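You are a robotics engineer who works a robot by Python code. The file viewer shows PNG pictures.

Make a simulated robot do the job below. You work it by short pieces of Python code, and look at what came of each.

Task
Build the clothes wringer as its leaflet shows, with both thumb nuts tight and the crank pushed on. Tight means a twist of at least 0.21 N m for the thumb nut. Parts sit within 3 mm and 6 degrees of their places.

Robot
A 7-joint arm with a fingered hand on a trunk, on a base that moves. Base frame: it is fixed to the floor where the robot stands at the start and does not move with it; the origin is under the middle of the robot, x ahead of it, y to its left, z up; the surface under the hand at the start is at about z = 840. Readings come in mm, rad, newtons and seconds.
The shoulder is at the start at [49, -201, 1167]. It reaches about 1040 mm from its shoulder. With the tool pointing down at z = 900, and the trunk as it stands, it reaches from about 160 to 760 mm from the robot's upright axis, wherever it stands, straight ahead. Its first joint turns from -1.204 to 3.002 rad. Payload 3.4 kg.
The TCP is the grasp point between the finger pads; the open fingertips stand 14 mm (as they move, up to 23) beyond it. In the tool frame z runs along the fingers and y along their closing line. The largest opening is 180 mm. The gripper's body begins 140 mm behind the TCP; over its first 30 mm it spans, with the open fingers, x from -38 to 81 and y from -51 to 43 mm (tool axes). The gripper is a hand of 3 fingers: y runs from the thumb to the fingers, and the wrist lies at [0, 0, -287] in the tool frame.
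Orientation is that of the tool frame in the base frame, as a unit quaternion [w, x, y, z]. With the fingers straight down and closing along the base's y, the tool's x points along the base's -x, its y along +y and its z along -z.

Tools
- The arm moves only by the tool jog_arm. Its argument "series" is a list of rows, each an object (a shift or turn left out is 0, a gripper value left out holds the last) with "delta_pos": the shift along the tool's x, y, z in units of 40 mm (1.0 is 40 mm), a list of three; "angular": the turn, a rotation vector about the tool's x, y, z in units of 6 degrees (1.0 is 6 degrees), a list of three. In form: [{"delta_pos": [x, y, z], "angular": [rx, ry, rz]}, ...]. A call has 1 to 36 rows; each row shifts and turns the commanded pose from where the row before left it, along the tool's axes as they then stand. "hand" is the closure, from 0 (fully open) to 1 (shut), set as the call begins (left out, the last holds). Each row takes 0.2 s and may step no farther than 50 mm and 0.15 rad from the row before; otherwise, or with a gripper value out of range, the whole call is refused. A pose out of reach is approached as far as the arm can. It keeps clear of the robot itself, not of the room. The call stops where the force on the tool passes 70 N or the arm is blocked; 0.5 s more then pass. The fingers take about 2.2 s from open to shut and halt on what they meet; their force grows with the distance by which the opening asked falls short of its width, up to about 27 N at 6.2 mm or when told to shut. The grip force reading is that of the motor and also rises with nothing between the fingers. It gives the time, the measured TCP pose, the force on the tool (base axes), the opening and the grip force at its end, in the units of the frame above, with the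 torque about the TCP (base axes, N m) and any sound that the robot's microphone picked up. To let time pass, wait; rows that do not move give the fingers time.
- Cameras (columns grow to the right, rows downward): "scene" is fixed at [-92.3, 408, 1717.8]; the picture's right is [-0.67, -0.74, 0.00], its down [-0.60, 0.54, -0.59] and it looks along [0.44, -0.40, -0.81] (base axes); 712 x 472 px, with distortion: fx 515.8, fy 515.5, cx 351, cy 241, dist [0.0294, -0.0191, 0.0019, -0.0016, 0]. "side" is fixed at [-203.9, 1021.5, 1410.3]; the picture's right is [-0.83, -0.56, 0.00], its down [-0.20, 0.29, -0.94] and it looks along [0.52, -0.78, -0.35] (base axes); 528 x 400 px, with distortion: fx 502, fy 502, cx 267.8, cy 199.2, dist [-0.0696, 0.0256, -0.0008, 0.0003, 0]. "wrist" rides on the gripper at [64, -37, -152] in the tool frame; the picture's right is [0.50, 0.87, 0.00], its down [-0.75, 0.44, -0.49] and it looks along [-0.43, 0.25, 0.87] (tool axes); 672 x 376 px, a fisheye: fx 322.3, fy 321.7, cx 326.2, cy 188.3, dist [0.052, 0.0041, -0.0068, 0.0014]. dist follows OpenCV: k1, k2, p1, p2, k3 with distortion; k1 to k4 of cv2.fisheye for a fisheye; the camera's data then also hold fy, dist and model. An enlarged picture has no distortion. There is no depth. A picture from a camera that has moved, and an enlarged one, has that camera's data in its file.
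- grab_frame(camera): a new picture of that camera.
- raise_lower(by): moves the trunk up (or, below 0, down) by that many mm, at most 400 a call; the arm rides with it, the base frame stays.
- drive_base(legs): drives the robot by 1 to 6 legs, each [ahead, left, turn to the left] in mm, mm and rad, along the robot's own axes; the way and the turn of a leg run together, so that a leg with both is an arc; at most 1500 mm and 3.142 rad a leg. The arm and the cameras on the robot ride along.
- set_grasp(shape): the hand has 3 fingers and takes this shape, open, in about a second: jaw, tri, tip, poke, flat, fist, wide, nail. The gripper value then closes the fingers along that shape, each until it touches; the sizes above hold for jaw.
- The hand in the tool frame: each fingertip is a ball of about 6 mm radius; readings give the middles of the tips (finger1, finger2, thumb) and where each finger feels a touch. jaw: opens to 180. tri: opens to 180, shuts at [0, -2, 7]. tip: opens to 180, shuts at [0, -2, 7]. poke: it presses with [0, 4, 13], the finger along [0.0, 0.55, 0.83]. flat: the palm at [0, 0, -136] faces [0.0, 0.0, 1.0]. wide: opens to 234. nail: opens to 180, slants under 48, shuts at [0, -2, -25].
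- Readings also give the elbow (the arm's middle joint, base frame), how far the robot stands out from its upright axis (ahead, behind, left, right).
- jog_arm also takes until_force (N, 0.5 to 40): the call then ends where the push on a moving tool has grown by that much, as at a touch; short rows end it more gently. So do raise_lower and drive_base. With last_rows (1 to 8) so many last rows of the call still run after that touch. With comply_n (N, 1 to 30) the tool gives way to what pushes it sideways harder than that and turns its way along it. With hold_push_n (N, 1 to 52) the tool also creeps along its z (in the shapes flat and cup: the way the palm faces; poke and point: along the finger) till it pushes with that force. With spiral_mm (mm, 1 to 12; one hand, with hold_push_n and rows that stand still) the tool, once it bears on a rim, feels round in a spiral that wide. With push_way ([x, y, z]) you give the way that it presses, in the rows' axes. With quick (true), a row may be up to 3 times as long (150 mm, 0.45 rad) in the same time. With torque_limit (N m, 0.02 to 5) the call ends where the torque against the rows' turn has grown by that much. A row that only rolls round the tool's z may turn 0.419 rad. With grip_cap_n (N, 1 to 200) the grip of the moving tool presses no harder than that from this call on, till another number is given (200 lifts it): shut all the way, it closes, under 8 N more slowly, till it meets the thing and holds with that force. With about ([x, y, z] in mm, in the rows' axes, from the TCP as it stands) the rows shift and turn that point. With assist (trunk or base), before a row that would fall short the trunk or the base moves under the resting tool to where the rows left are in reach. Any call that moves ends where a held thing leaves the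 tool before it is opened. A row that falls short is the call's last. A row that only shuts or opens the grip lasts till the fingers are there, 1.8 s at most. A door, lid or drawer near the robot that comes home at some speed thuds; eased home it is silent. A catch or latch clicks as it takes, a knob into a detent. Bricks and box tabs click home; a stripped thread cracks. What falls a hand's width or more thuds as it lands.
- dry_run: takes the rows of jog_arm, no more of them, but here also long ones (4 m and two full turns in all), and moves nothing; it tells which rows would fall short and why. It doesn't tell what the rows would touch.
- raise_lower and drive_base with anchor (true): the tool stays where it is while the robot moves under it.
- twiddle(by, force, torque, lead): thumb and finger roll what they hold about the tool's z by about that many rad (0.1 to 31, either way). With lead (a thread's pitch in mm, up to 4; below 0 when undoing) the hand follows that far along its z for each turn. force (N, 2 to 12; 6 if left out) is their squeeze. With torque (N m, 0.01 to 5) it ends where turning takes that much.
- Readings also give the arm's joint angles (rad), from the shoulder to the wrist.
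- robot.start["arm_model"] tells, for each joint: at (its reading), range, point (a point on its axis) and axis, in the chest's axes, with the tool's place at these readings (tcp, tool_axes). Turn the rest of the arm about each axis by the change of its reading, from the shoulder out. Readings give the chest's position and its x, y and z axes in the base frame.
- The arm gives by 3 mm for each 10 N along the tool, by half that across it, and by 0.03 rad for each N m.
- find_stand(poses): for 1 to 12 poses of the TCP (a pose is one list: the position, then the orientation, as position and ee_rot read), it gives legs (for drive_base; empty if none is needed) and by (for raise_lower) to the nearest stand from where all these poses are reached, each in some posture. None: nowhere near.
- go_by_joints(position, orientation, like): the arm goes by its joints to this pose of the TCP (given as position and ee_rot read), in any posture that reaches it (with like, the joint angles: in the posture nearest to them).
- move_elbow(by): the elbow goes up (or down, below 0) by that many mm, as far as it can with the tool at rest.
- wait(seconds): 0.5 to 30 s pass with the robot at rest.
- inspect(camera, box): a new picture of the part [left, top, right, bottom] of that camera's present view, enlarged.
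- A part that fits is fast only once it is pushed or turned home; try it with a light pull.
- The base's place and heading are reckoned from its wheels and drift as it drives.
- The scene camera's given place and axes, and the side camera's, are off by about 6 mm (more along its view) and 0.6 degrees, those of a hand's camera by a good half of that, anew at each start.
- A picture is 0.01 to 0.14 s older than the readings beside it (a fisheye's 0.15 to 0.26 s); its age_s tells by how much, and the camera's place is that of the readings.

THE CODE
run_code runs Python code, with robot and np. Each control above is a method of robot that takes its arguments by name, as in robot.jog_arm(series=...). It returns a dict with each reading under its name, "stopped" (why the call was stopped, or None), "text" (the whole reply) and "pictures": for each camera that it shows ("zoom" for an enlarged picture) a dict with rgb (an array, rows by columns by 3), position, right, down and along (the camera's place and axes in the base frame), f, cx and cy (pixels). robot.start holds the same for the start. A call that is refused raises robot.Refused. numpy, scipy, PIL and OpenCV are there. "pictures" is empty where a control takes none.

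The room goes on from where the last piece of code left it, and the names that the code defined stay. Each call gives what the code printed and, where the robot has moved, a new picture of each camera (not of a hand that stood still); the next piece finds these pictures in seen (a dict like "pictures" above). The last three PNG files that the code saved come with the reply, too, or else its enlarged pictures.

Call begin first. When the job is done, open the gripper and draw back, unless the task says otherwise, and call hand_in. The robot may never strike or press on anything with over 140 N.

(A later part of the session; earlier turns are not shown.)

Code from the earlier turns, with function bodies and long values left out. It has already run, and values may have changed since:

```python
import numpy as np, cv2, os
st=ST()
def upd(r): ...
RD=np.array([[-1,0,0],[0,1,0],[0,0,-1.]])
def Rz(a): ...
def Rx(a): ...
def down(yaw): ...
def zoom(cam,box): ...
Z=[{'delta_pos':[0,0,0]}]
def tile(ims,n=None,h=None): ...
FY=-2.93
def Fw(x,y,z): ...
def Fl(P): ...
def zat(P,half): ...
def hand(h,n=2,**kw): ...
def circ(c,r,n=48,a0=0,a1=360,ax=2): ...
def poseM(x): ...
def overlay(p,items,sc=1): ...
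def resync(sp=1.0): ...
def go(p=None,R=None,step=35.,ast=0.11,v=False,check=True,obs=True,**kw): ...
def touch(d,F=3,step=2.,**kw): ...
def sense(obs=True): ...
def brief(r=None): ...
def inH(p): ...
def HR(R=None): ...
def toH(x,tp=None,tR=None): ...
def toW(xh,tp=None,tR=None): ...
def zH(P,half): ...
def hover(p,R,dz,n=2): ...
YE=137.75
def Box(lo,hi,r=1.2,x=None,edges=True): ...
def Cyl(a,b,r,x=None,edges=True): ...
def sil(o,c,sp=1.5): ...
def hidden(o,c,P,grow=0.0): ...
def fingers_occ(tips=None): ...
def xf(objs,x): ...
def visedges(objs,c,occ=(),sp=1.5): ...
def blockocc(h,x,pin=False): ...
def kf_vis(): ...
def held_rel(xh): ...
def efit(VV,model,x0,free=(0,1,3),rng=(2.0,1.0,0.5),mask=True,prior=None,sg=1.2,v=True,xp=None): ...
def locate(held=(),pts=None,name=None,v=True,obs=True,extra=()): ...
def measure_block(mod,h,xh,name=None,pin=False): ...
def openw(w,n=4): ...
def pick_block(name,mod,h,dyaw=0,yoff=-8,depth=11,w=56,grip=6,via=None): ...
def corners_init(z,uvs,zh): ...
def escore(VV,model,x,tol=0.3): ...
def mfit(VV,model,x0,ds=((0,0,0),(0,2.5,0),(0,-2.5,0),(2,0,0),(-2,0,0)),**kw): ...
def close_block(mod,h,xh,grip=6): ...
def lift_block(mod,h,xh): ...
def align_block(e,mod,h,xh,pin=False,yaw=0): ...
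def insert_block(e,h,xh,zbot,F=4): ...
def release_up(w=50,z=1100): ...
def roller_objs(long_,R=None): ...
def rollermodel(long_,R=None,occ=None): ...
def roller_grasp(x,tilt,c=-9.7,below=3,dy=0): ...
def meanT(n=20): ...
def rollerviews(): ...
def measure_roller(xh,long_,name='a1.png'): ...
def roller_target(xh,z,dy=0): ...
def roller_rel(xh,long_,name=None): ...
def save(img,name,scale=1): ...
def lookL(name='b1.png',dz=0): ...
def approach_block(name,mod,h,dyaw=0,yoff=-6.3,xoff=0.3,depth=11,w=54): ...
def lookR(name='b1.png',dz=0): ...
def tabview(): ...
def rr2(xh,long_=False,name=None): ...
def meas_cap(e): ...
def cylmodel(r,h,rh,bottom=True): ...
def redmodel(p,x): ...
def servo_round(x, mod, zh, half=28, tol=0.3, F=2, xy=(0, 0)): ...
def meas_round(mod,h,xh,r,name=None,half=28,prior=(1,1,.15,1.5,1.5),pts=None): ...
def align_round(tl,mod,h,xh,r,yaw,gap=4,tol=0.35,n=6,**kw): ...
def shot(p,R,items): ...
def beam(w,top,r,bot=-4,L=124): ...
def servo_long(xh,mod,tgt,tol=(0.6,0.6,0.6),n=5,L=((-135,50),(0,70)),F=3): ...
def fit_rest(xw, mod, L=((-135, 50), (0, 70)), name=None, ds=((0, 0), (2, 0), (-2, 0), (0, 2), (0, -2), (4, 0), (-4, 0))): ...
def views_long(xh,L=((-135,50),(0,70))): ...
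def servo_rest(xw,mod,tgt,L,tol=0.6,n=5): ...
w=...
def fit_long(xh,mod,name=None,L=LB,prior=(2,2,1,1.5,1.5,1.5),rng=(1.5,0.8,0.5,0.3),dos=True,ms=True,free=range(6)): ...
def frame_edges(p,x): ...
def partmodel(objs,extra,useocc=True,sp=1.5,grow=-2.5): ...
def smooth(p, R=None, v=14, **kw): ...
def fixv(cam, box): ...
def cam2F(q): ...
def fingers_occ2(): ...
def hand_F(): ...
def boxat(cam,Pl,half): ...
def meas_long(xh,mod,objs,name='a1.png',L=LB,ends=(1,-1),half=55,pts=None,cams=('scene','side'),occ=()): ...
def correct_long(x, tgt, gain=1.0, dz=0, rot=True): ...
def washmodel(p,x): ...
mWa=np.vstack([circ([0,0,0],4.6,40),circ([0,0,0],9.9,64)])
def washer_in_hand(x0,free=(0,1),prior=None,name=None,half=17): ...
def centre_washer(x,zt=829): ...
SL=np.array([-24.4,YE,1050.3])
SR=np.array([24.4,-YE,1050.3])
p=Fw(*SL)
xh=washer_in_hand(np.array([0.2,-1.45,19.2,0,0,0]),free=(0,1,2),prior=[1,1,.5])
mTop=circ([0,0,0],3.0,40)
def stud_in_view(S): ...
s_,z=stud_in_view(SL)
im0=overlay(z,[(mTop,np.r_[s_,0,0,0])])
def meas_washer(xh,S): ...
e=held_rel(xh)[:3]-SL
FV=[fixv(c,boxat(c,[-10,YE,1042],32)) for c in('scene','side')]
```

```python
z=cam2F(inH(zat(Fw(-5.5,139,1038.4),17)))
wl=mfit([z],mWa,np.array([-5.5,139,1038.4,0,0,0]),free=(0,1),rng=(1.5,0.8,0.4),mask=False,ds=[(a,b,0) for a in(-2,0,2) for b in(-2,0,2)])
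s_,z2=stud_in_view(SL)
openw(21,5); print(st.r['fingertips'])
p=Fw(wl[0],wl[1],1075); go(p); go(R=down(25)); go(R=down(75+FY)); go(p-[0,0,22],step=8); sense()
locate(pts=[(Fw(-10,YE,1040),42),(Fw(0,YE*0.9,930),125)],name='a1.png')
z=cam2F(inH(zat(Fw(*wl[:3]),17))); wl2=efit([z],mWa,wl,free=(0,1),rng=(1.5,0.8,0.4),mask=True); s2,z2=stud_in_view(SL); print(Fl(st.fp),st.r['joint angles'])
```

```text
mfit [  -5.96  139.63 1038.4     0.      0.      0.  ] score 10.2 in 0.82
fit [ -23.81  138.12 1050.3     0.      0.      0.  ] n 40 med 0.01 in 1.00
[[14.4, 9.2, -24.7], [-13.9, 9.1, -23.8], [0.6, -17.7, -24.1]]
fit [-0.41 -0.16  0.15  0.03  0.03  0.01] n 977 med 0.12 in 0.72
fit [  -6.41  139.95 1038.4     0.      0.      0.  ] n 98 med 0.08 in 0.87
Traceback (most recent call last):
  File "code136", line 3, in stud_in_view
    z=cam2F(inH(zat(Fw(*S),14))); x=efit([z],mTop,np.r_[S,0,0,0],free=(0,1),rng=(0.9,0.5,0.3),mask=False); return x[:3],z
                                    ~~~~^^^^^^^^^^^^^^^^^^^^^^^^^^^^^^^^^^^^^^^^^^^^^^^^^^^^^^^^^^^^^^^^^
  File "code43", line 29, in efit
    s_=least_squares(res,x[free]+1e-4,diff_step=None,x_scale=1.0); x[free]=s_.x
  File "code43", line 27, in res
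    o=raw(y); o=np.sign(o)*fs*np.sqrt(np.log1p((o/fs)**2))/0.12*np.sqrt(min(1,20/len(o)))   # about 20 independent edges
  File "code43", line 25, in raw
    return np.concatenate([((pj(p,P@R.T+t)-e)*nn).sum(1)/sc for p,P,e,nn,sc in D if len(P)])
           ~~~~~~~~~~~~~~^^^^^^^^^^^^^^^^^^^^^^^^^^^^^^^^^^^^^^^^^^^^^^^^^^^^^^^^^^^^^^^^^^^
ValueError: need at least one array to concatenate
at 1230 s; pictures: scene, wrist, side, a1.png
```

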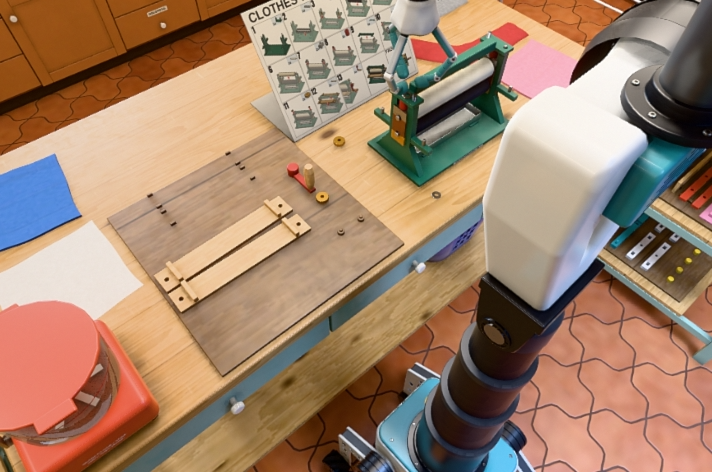

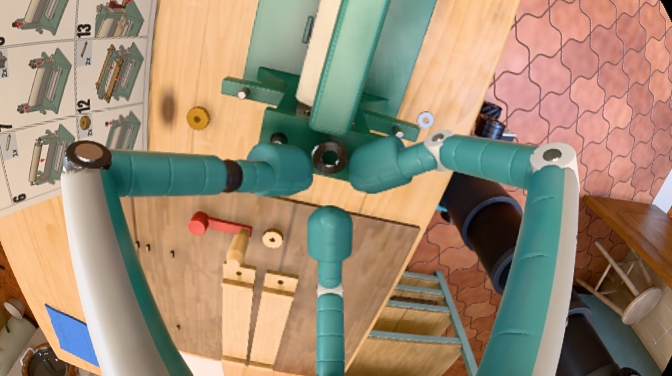

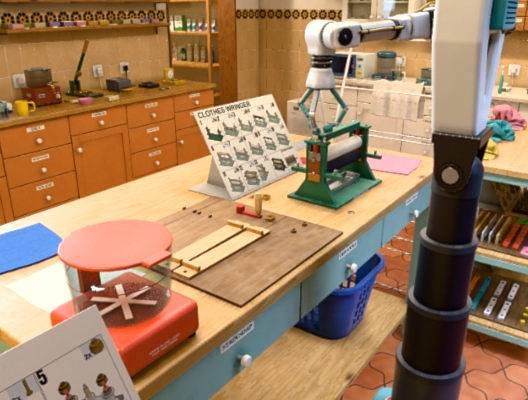

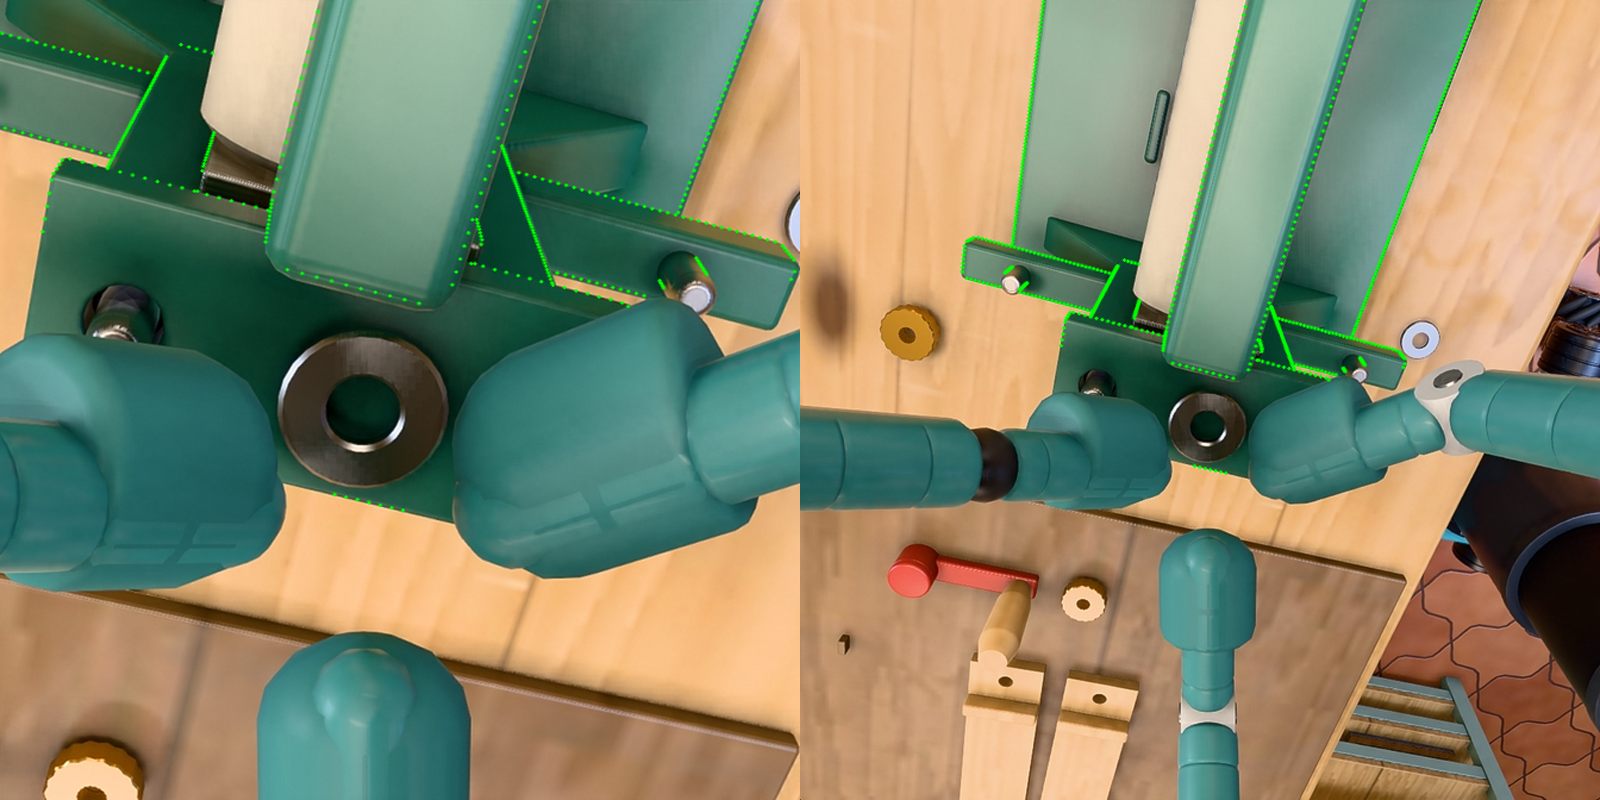

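```python
ims=[]
for S in (SL,SR):
    FV=[fixv(c,boxat(c,S-[0,0,5],14)) for c in('scene','side')]
    mS=lambda p,x: np.vstack([circ([0,0,0],3.0,30),sil(Cyl([0,0,-13],[0,0,-2],3.9),p['position']-x[:3])])
    x=efit(FV,mS,np.r_[S+[0,0,0.5],0,0,0],free=(0,1,2),rng=(1.2,0.7,0.4),mask=False,prior=[1,1,2])
    ims+=[overlay(q,[(mS,np.r_[S,0,0,0]),(mS,x)]) for q in FV]
save(tile(ims,2,500),'a1.png')
```

```text
fit [ -24.68  137.93 1051.87    0.      0.      0.  ] n 104 med 0.06 in 0.94
fit [  25.64 -139.91 1050.23    0.      0.      0.  ] n 94 med 0.10 in 0.76
at 1230 s; pictures: a1.png
```

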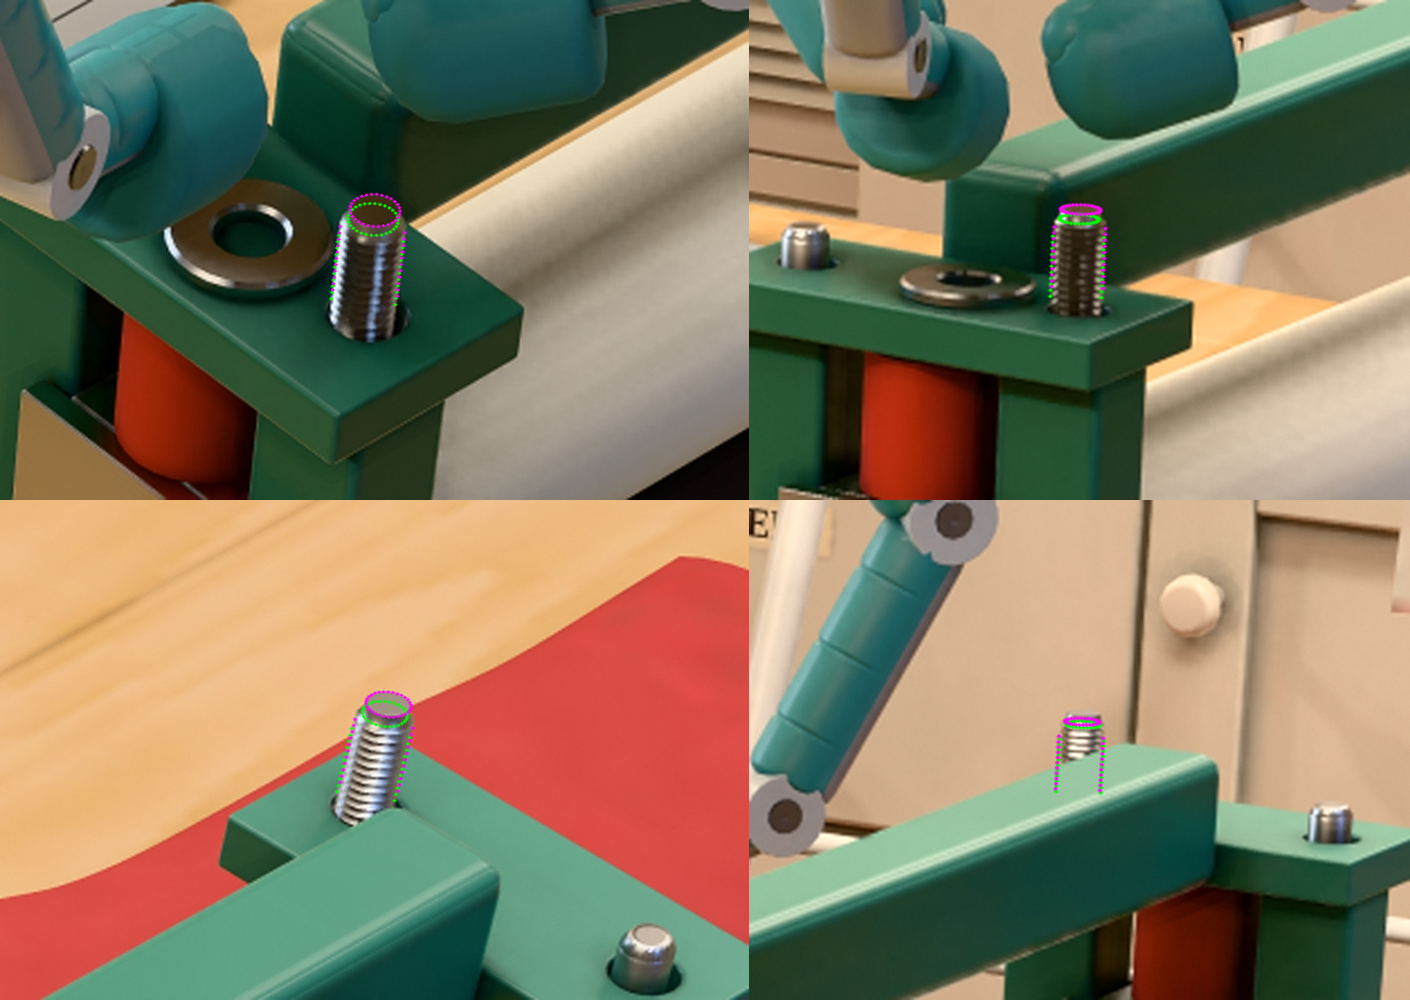

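```python
SL=np.array([-24.55,137.9,1051.8]); SR=np.array([24.5,-137.9,1051.8])
wl=np.array([-6.2,139.8,1038.4,0,0,0]); W=np.r_[Fw(*wl[:3]),0,0,0]
Rt=Rz(75+FY)@Rx(-1.5)@RD
off=np.array([0.87,0.5,0])*0.9
p=W[:3]-HR(Rt)@(off+[0,0,12.5])+(st.cp-st.fp)*[1,1,0]
go(p+[0,0,15],Rt,step=8,obs=False); r=touch([0,0,-15],2.5,2); brief()
for it in range(4):
    sense(obs=False); xh=washer_in_hand(toH(W)); e=HR()@(xh[:3]-off); e[2]=0
    if np.abs(e).max()<0.45: break
    go(st.cp+e*0.7,obs=False)
print(e,Fl(st.fp))
r=touch([0,0,-10],3,1); sense(obs=False); brief(); print(st.r['fingertips'],Fl(st.fp))
xh=washer_in_hand(toH(W))
FV=[fixv(c,boxat(c,[-10,YE,1042],32)) for c in('scene','side')]
save(tile([overlay(st.z,[(mWa,xh)])]+[q['rgb'] for q in FV],3,620),'a1.png')
```

```text
t 1232.4 pos [462.4, -262.8, 1024.7] cp [ 463.06 -263.8  1025.92] yaw 72.2 z [0.02, -0.007, -1.0] F [0.0, -0.7, 0.1] T [0.03, -0.01, -0.03] w 20.8 g 0.0 stop  {}
mfit [  0.21   0.72  13.42 -72.11   0.42   1.25] score 7.5 in 0.83
mfit [  1.65   1.01  13.18 -72.06   0.41   1.23] score 7.8 in 0.83
mfit [  0.5   -0.24  13.11 -72.07   0.37   1.26] score 7.3 in 0.85
[ 0.24 -0.38  0.  ] [  -7.53  139.22 1025.27]
t 1238.1 pos [463.5, -263.3, 1019.1] cp [ 462.11 -263.27 1018.8 ] yaw 72.1 z [0.023, -0.008, -1.0] F [-0.24, 0.53, 2.06] T [-0.01, 0.01, 0.0] w 21.1 g 0.1 stop  {'touch': [None, None, [-0.1, -16.5, -17.1]]}
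[[14.4, 9.2, -24.7], [-14.9, 9.2, -25.2], [0.6, -17.7, -24.1]] [  -5.48  138.61 1018.91]
mfit [  0.67   0.79  19.51 -72.07   0.46   1.26] score 8.3 in 0.88
at 1238 s; pictures: scene, wrist, side, a1.png
```

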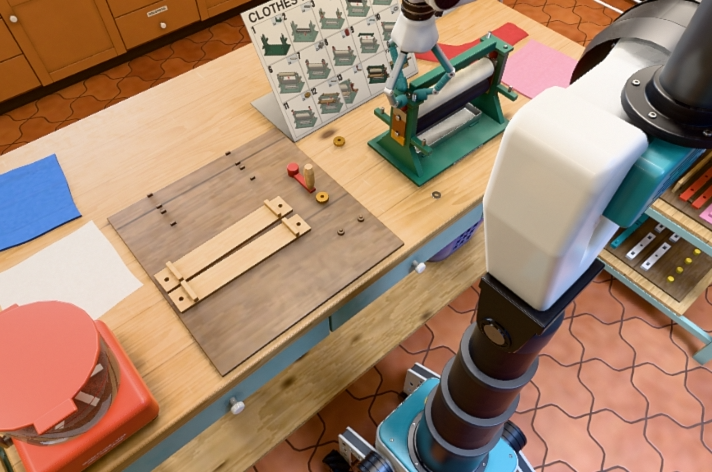

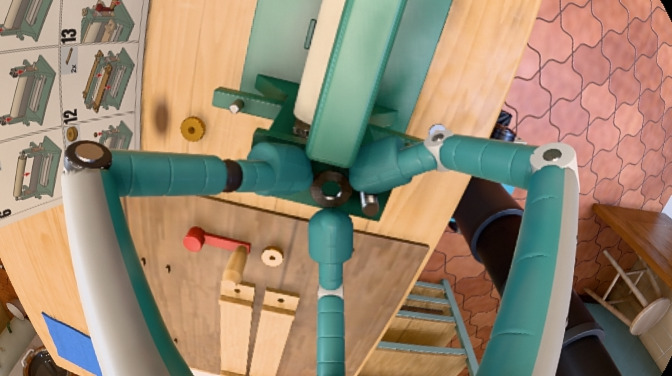

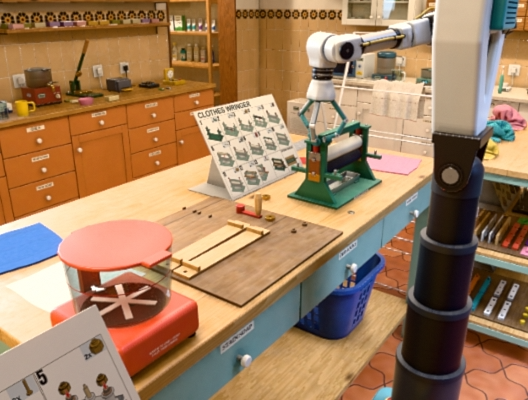

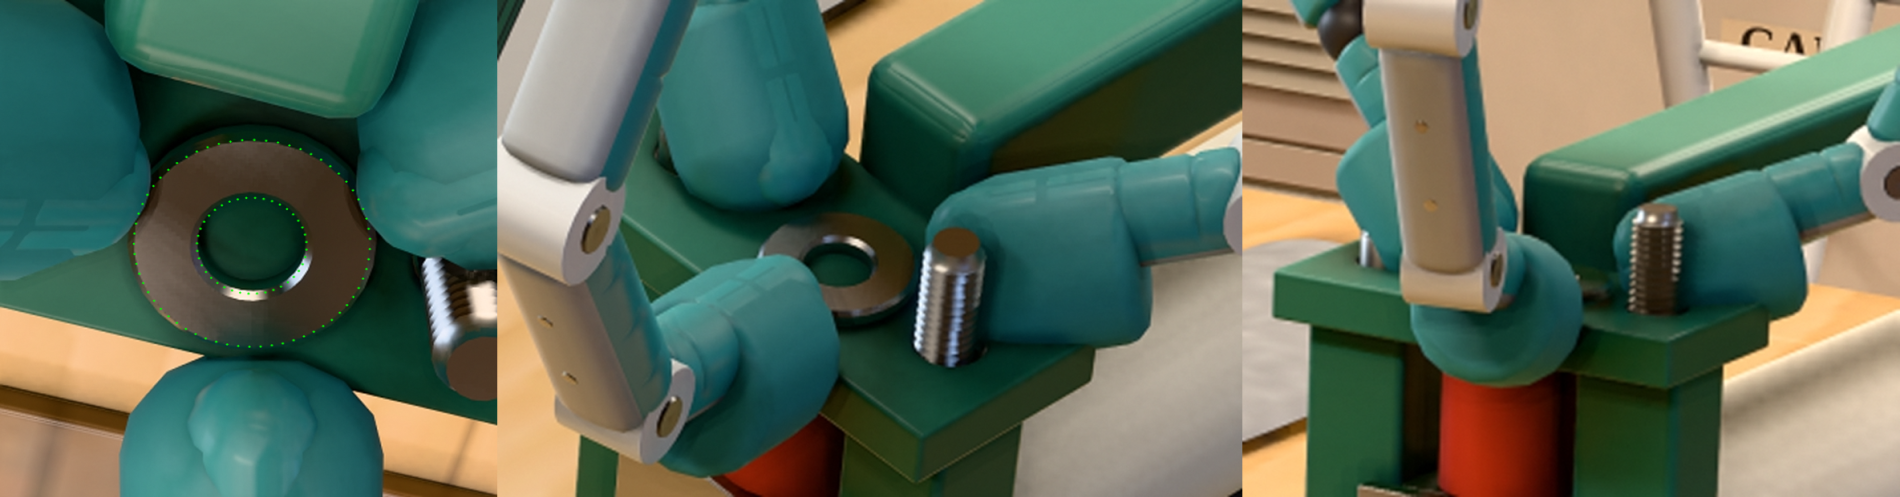

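```python
hand(1-17.8/180,3,grip_cap_n=2); brief(); print(st.r['fingertips'])
r=upd(robot.jog_arm(series=Z*6,hold_push_n=6)); resync(); brief(); print(r['fingertips'])
r=upd(robot.jog_arm(series=Z*6,hand=1.0,grip_cap_n=2.5,hold_push_n=6)); resync(); brief(); print(r['fingertips'])
r=upd(robot.jog_arm(series=Z*5,hold_push_n=6)); resync(); brief(); print(r['fingertips'])
sense(obs=False); xh=washer_in_hand(np.array([0.3,-0.5,20.3,0,0,0]),free=(0,1,2),prior=[2,2,.5]); print(Fl(st.fp))
FV=[fixv(c,boxat(c,[-10,YE,1042],32)) for c in('scene','side')]
save(tile([overlay(st.z,[(mWa,xh)])]+[q['rgb'] for q in FV],3,620),'a1.png')
```

```text
t 1239.0 pos [463.1, -263.2, 1018.9] cp [ 462.11 -263.27 1018.8 ] yaw 72.1 z [0.022, -0.006, -1.0] F [0.3, -0.13, 1.0] T [0.01, -0.02, -0.03] w 17.9 g 0.0 stop  {'touch': [None, None, [0.2, -13.9, -18.0]]}
[[13.3, 7.8, -25.4], [-13.3, 7.8, -24.6], [0.2, -15.1, -25.1]]
t 1240.4 pos [463.8, -263.1, 1018.4] cp [ 463.8 -263.1 1018.4] yaw 72.0 z [0.027, -0.007, -1.0] F [-0.98, 0.37, 4.61] T [-0.04, -0.06, -0.01] w 18.0 g 0.1 stop  {'touch': [[13.2, 7.5, -19.1], [-11.1, 8.1, -18.9], [-0.2, -13.5, -18.2]]}
[[13.3, 7.8, -25.4], [-13.3, 7.8, -24.6], [0.2, -15.1, -25.1]]
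t 1241.8 pos [464.5, -264.3, 1017.0] cp [ 464.5 -264.3 1017. ] yaw 72.0 z [0.027, -0.007, -1.0] F [-0.26, -0.41, 6.01] T [0.02, -0.01, -0.01] w 15.6 g 2.3 stop  {'touch': [[10.3, 4.0, -20.1], [-8.3, 3.0, -20.0], [-1.5, -11.3, -21.0]]}
[[12.4, 6.6, -24.4], [-12.2, 5.9, -25.2], [-0.6, -13.0, -25.8]]
t 1243.1 pos [464.5, -264.3, 1017.0] cp [ 464.5 -264.3 1017. ] yaw 72.0 z [0.027, -0.007, -1.0] F [0.11, -0.77, 6.27] T [-0.02, -0.01, 0.0] w 15.6 g 2.3 stop  {'touch': [[10.3, 3.5, -20.6], [-8.6, 3.3, -19.4], [-1.5, -10.6, -20.5]]}
[[12.4, 6.6, -24.4], [-12.2, 5.9, -25.2], [-0.6, -13.0, -25.8]]
mfit [-0.39 -1.32 20.13  0.    0.    0.  ] score 5.6 in 0.92
[  -4.53  138.2  1017.73]
at 1244 s; pictures: scene, wrist, side, a1.png
```

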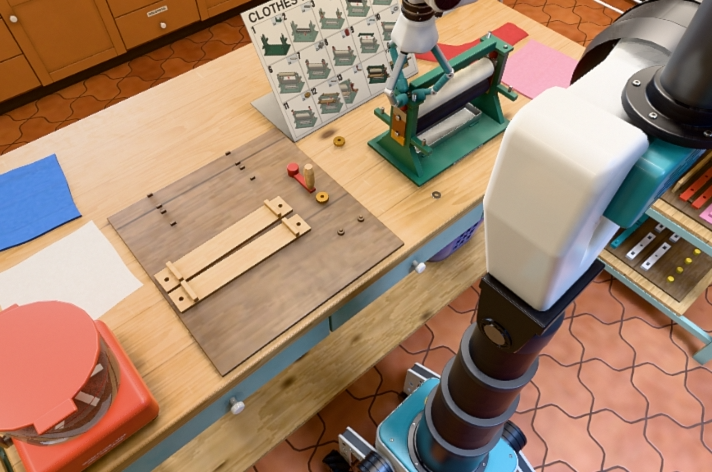

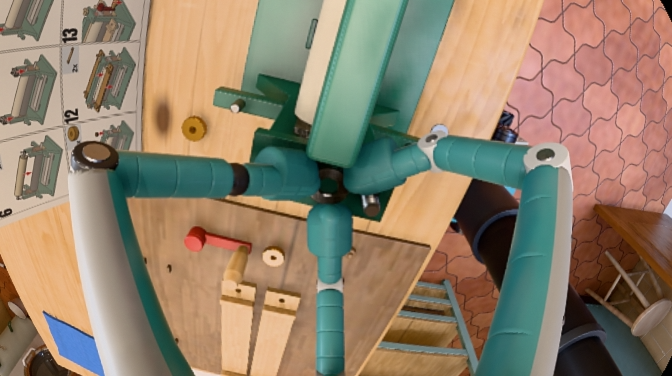

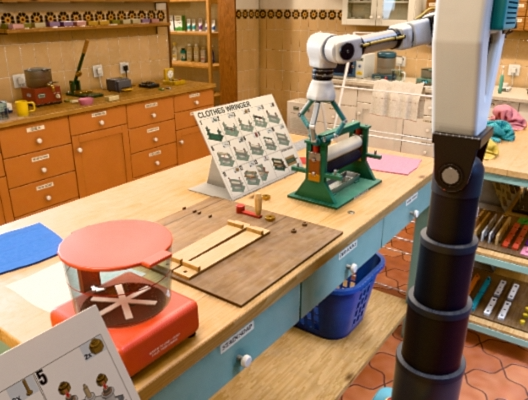

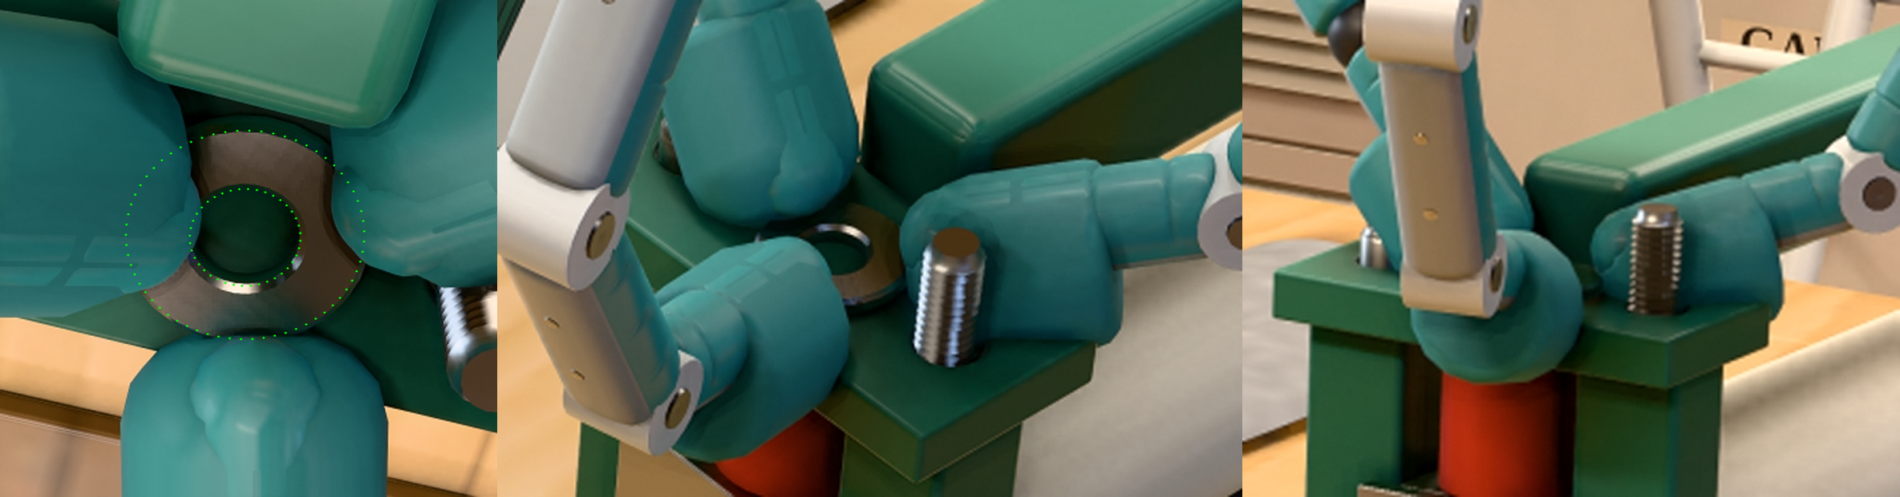

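```python
r=upd(robot.jog_arm(series=Z*3,hand=1.0,grip_cap_n=4,hold_push_n=5)); resync()
go(st.cp+[0,0,5.5],step=2,obs=False)
ims=[]
for k in range(5):
    sense(obs=False); brief(); print(st.r['fingertips'])
    z=inH(zH([-0.4,-1.3,20],17)); xh=efit([z],mWa,np.r_[xh[:3],0,0,0],free=(0,1,2),rng=(0.8,0.4),prior=[1,1,.3]); ims.append(overlay(z,[(mWa,xh)]))
    if st.r['width']<10: break
    upd(robot.wait(seconds=6))
save(tile(ims,3,500),'a1.png')
```

```text
t 1246.2 pos [464.2, -262.9, 1020.8] cp [ 464.4 -264.2 1022.7] yaw 72.0 z [0.026, -0.006, -1.0] F [0.31, -0.41, -0.06] T [0.02, 0.0, -0.01] w 14.3 g 3.9 stop  {'touch': [[10.9, 2.2, -18.2], [-8.7, 2.4, -19.0], [-2.5, -11.4, -19.5]]}
[[12.0, 6.0, -25.4], [-10.5, 5.2, -24.2], [0.0, -12.6, -25.3]]
fit [-0.86 -2.   20.22  0.    0.    0.  ] n 49 med 0.20 in 0.63
t 1252.7 pos [463.9, -262.8, 1020.6] cp [ 464.4 -264.2 1022.7] yaw 72.2 z [0.024, -0.005, -1.0] F [-0.2, -0.06, 0.17] T [0.0, 0.0, -0.02] w 14.2 g 4.0 stop  {'touch': [[10.6, 2.0, -18.8], [-9.0, 1.8, -18.6], [-1.4, -11.0, -18.8]]}
[[12.0, 6.0, -25.4], [-11.9, 6.0, -24.3], [0.0, -12.6, -25.3]]
fit [-0.64 -2.03 20.22  0.    0.    0.  ] n 51 med 0.19 in 0.57
t 1259.2 pos [463.9, -262.8, 1020.6] cp [ 464.4 -264.2 1022.7] yaw 72.2 z [0.024, -0.005, -1.0] F [0.16, 0.26, -0.26] T [0.02, 0.01, 0.01] w 14.3 g 4.1 stop  {'touch': [[10.4, 2.8, -19.5], [-9.0, 1.8, -18.8], [-0.1, -12.3, -19.5]]}
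[[12.0, 6.0, -25.4], [-11.5, 5.4, -23.7], [0.0, -12.6, -25.3]]
fit [-0.73 -2.17 20.23  0.    0.    0.  ] n 49 med 0.22 in 0.59
t 1265.7 pos [463.9, -262.8, 1020.6] cp [ 464.4 -264.2 1022.7] yaw 72.2 z [0.024, -0.005, -1.0] F [0.48, -0.04, -0.2] T [0.02, -0.01, -0.04] w 14.4 g 4.2 stop  {'touch': [[10.0, 1.6, -18.9], [-9.0, 1.0, -18.5], [1.8, -12.0, -19.0]]}
[[13.5, 6.3, -24.4], [-11.1, 5.7, -24.9], [0.0, -12.6, -25.3]]
fit [-1.11 -2.37 20.16  0.    0.    0.  ] n 52 med 0.12 in 0.81
t 1272.2 pos [463.9, -262.8, 1020.6] cp [ 464.4 -264.2 1022.7] yaw 72.2 z [0.024, -0.005, -1.0] F [0.24, -0.25, -0.32] T [0.04, -0.03, 0.0] w 14.4 g 4.0 stop  {'touch': [[9.6, 1.7, -19.4], [-8.7, 2.1, -19.1], [-1.8, -11.8, -18.7]]}
[[12.5, 5.8, -25.1], [-12.7, 5.8, -24.1], [0.0, -12.7, -25.6]]
fit [-1.2  -2.26 20.26  0.    0.    0.  ] n 53 med 0.08 in 0.87
at 1278 s; pictures: scene, wrist, side, a1.png
```

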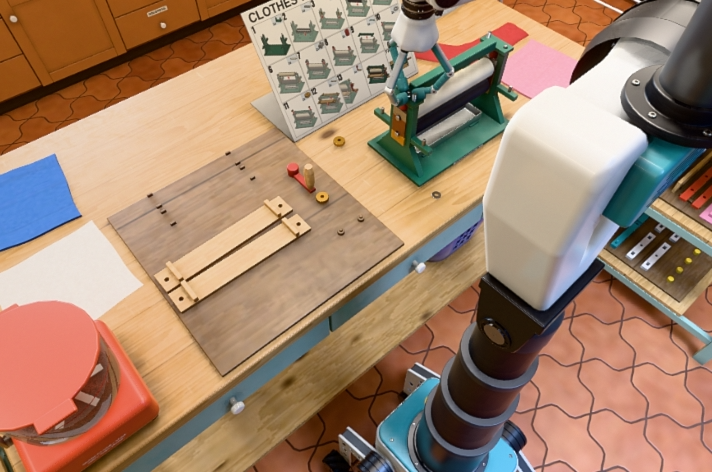

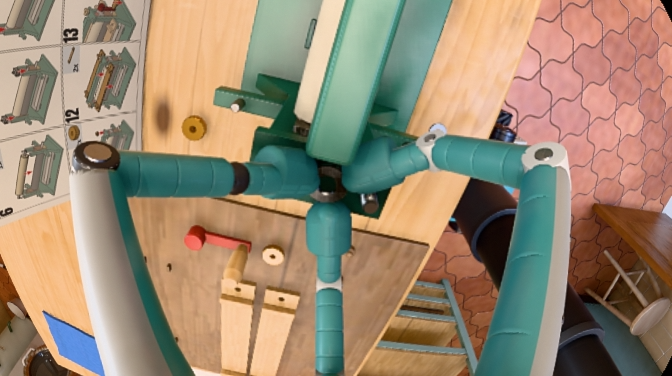

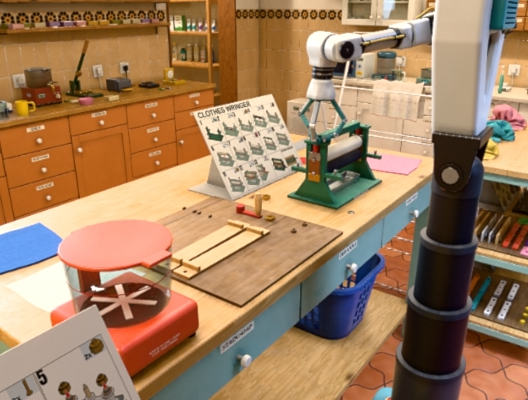

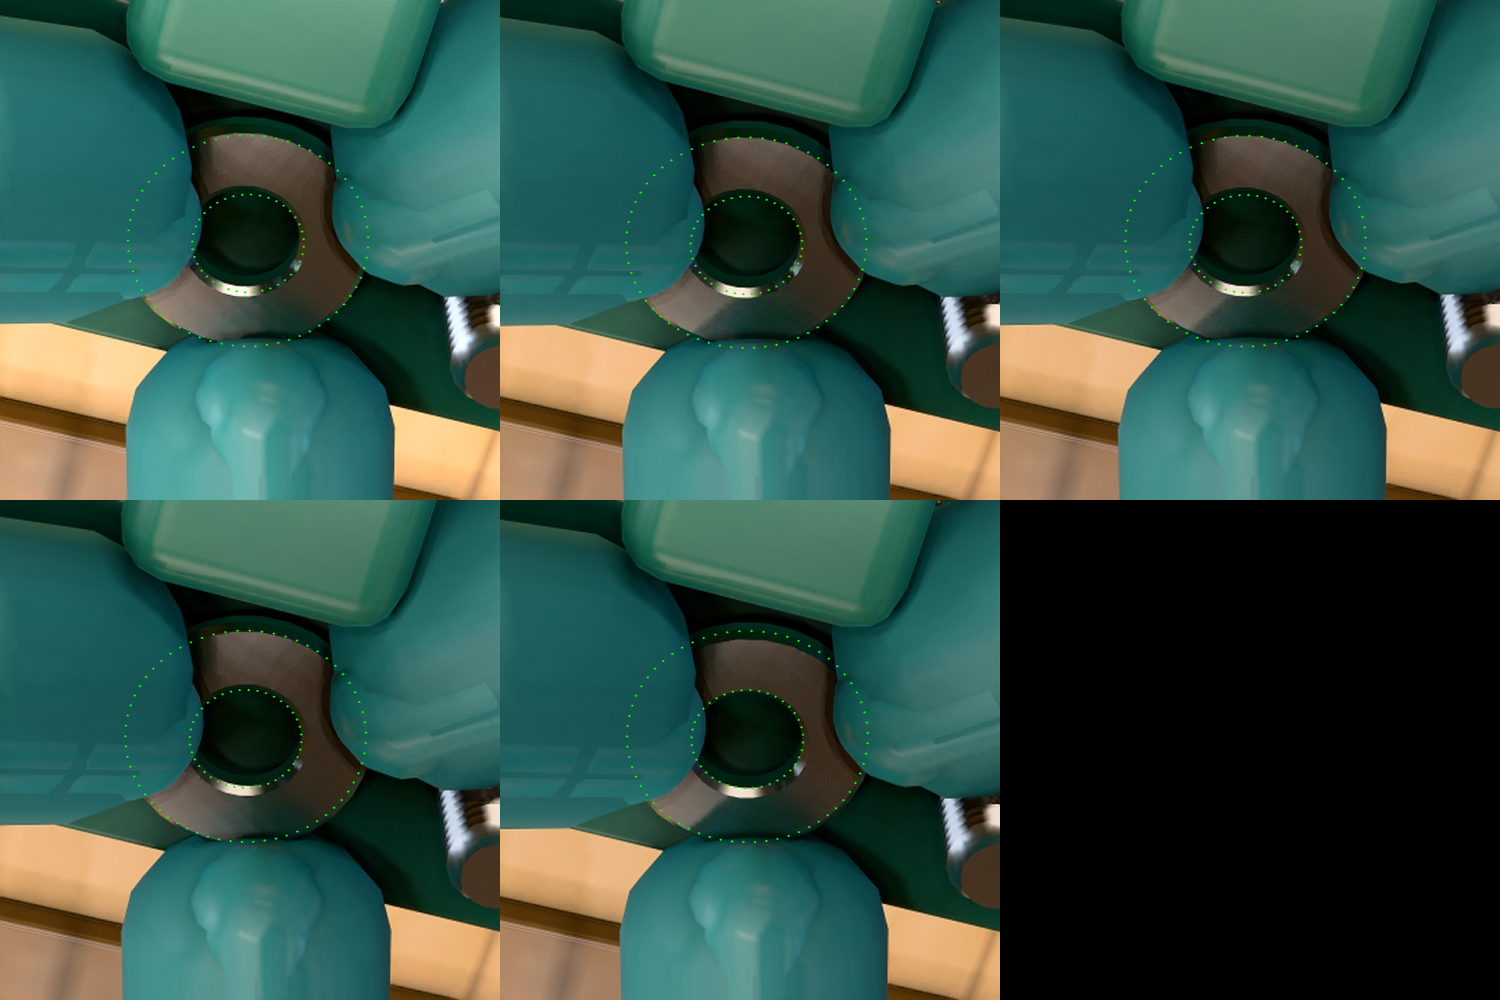

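```python
Rl=Rz(72)@RD
go(st.cp+[0,0,26],step=9); smooth([500,-130,1045],Rl,v=25); smooth([600,-45,905],v=25); smooth([603,-50,882],v=10); sense(); brief()
hub=np.array([603,-55,871,0,0,0.])
z=zat(hub[:3],24)
save(tile([z['rgb'],zoom('scene',[270,140,330,200])['rgb']],2,700),'a1.png'); print(st.r['joint angles'])
```

```text
t 1286.1 pos [602.5, -49.1, 882.4] cp [602.52 -49.62 882.64] yaw 72.0 z [0.004, 0.001, -1.0] F [0.41, -0.35, -0.08] T [-0.03, 0.01, 0.0] w 13.8 g 4.4 stop  {'touch': [[9.5, 2.8, -18.3], [-8.6, 2.2, -18.8], [0.6, -11.9, -19.2]]}
[1.22, 0.382, -1.672, 1.461, 1.255, -1.307, -1.691]
at 1286 s; pictures: scene, wrist, side, a1.png
```

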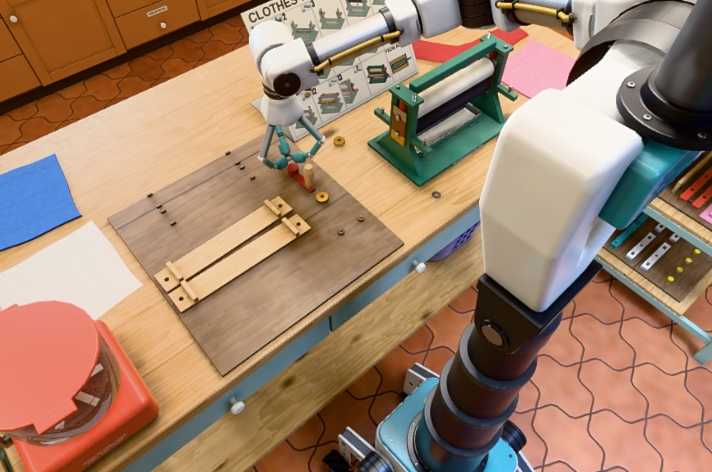

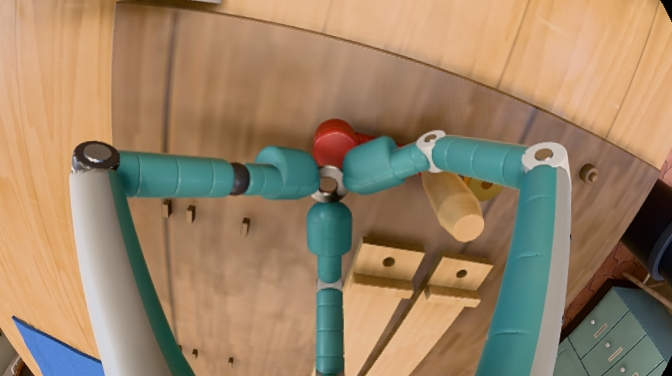

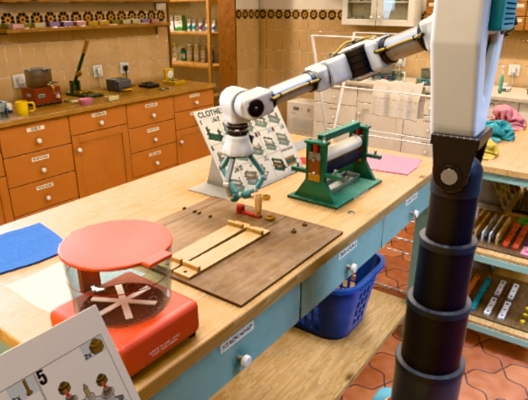

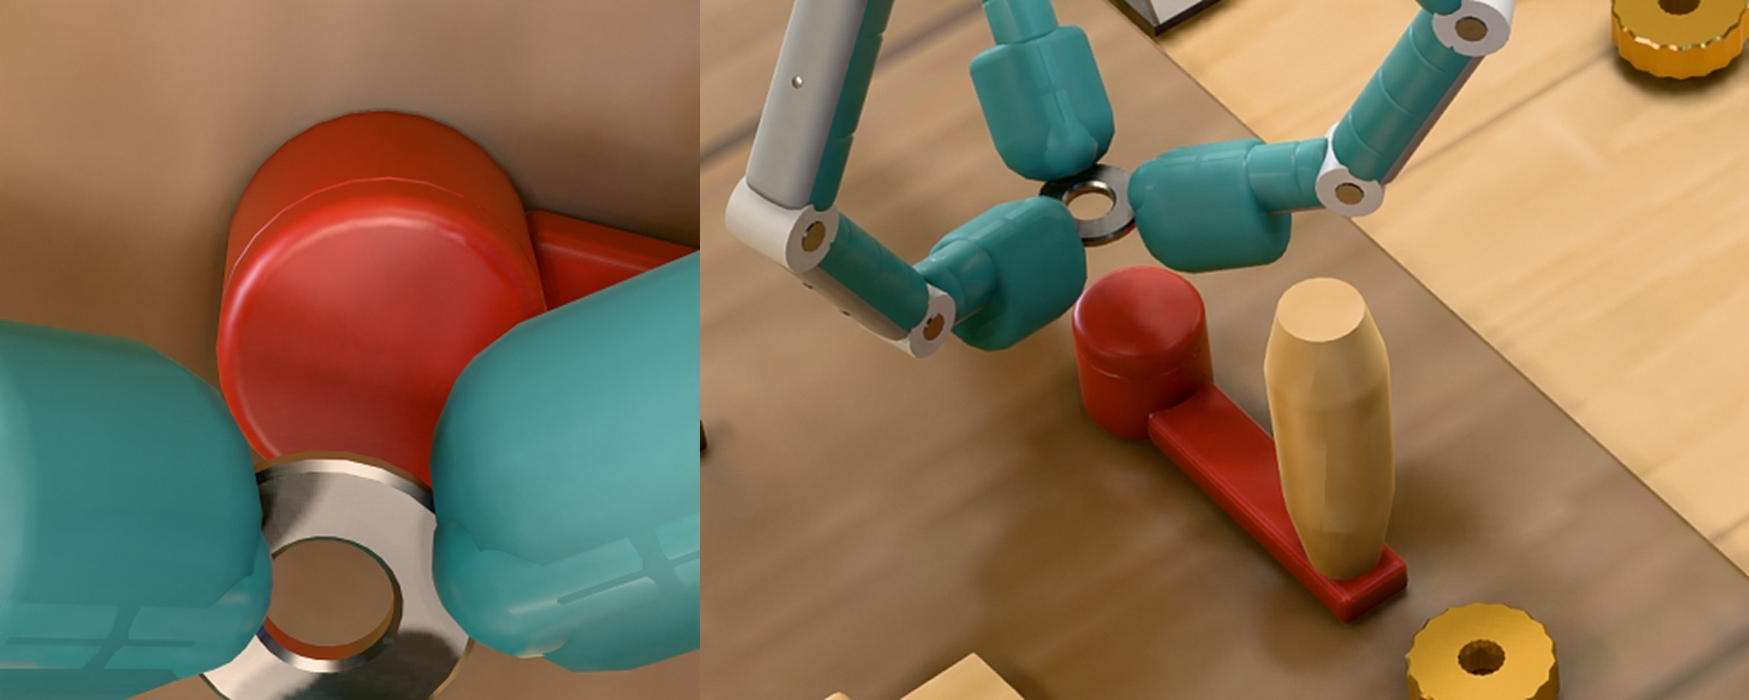

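```python
def mHub(p,x):
    t,R=poseM(x); c=R.T@(p['position']-t); a=np.degrees(np.arctan2(c[1],c[0]))
    return np.vstack([circ([0,0,-23],12.5,30,a-60,a+60),sil(Cyl([0,0,-14],[0,0,-2],12.5),c)])
hub=mfit([z],mHub,hub,free=(0,1),rng=(2,1,0.5),ds=[(a,b,0) for a in(-2,0,2) for b in(-2,0,2)])
im0=overlay(z,[(mHub,hub)])
xh=washer_in_hand(np.array([-1,-2.2,20,0,0,0])); w=toW(xh); print(w)
tgt=hub[:3]+14.0*np.array([np.cos(np.radians(102)),np.sin(np.radians(102)),0])+[0,0,2.4+2.0]
go(st.cp+tgt-w[:3]+[0,0,3],step=8,obs=False); r=touch([0,0,-3],2,1); sense(obs=False); brief()
xh=washer_in_hand(xh); print(toW(xh)[:3]-tgt)
im1=zoom('scene',[275,150,315,190])['rgb']
openw(44,5); upd(robot.wait(seconds=1)); go(st.cp+[0,0,45],step=10); sense()
save(tile([im0,im1,zat([598,-30,850],50)['rgb'],zoom('scene',[262,145,322,205])['rgb']],2,600),'a1.png')
```

```text
mfit [600.64 -55.48 871.     0.     0.     0.  ] score 8.8 in 0.82
mfit [-1.19 -2.02 20.    0.    0.    0.  ] score 6.4 in 0.95
[603.77 -51.17 902.84  72.02  -0.22  -0.2 ]
t 1288.9 pos [596.4, -40.7, 856.5] cp [596.48 -40.23 855.19] yaw 72.2 z [-0.003, -0.002, -1.0] F [-0.12, -0.24, -0.19] T [0.05, 0.01, 0.03] w 13.8 g 3.5 stop  {'touch': [[9.5, 2.1, -19.1], [-8.8, 2.1, -19.3], [-1.0, -11.4, -18.5]]}
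mfit [-1.2  -1.83 20.    0.    0.    0.  ] score 5.6 in 0.82
[-0.14 -0.43  0.89]
at 1294 s; pictures: scene, wrist, side, a1.png
```

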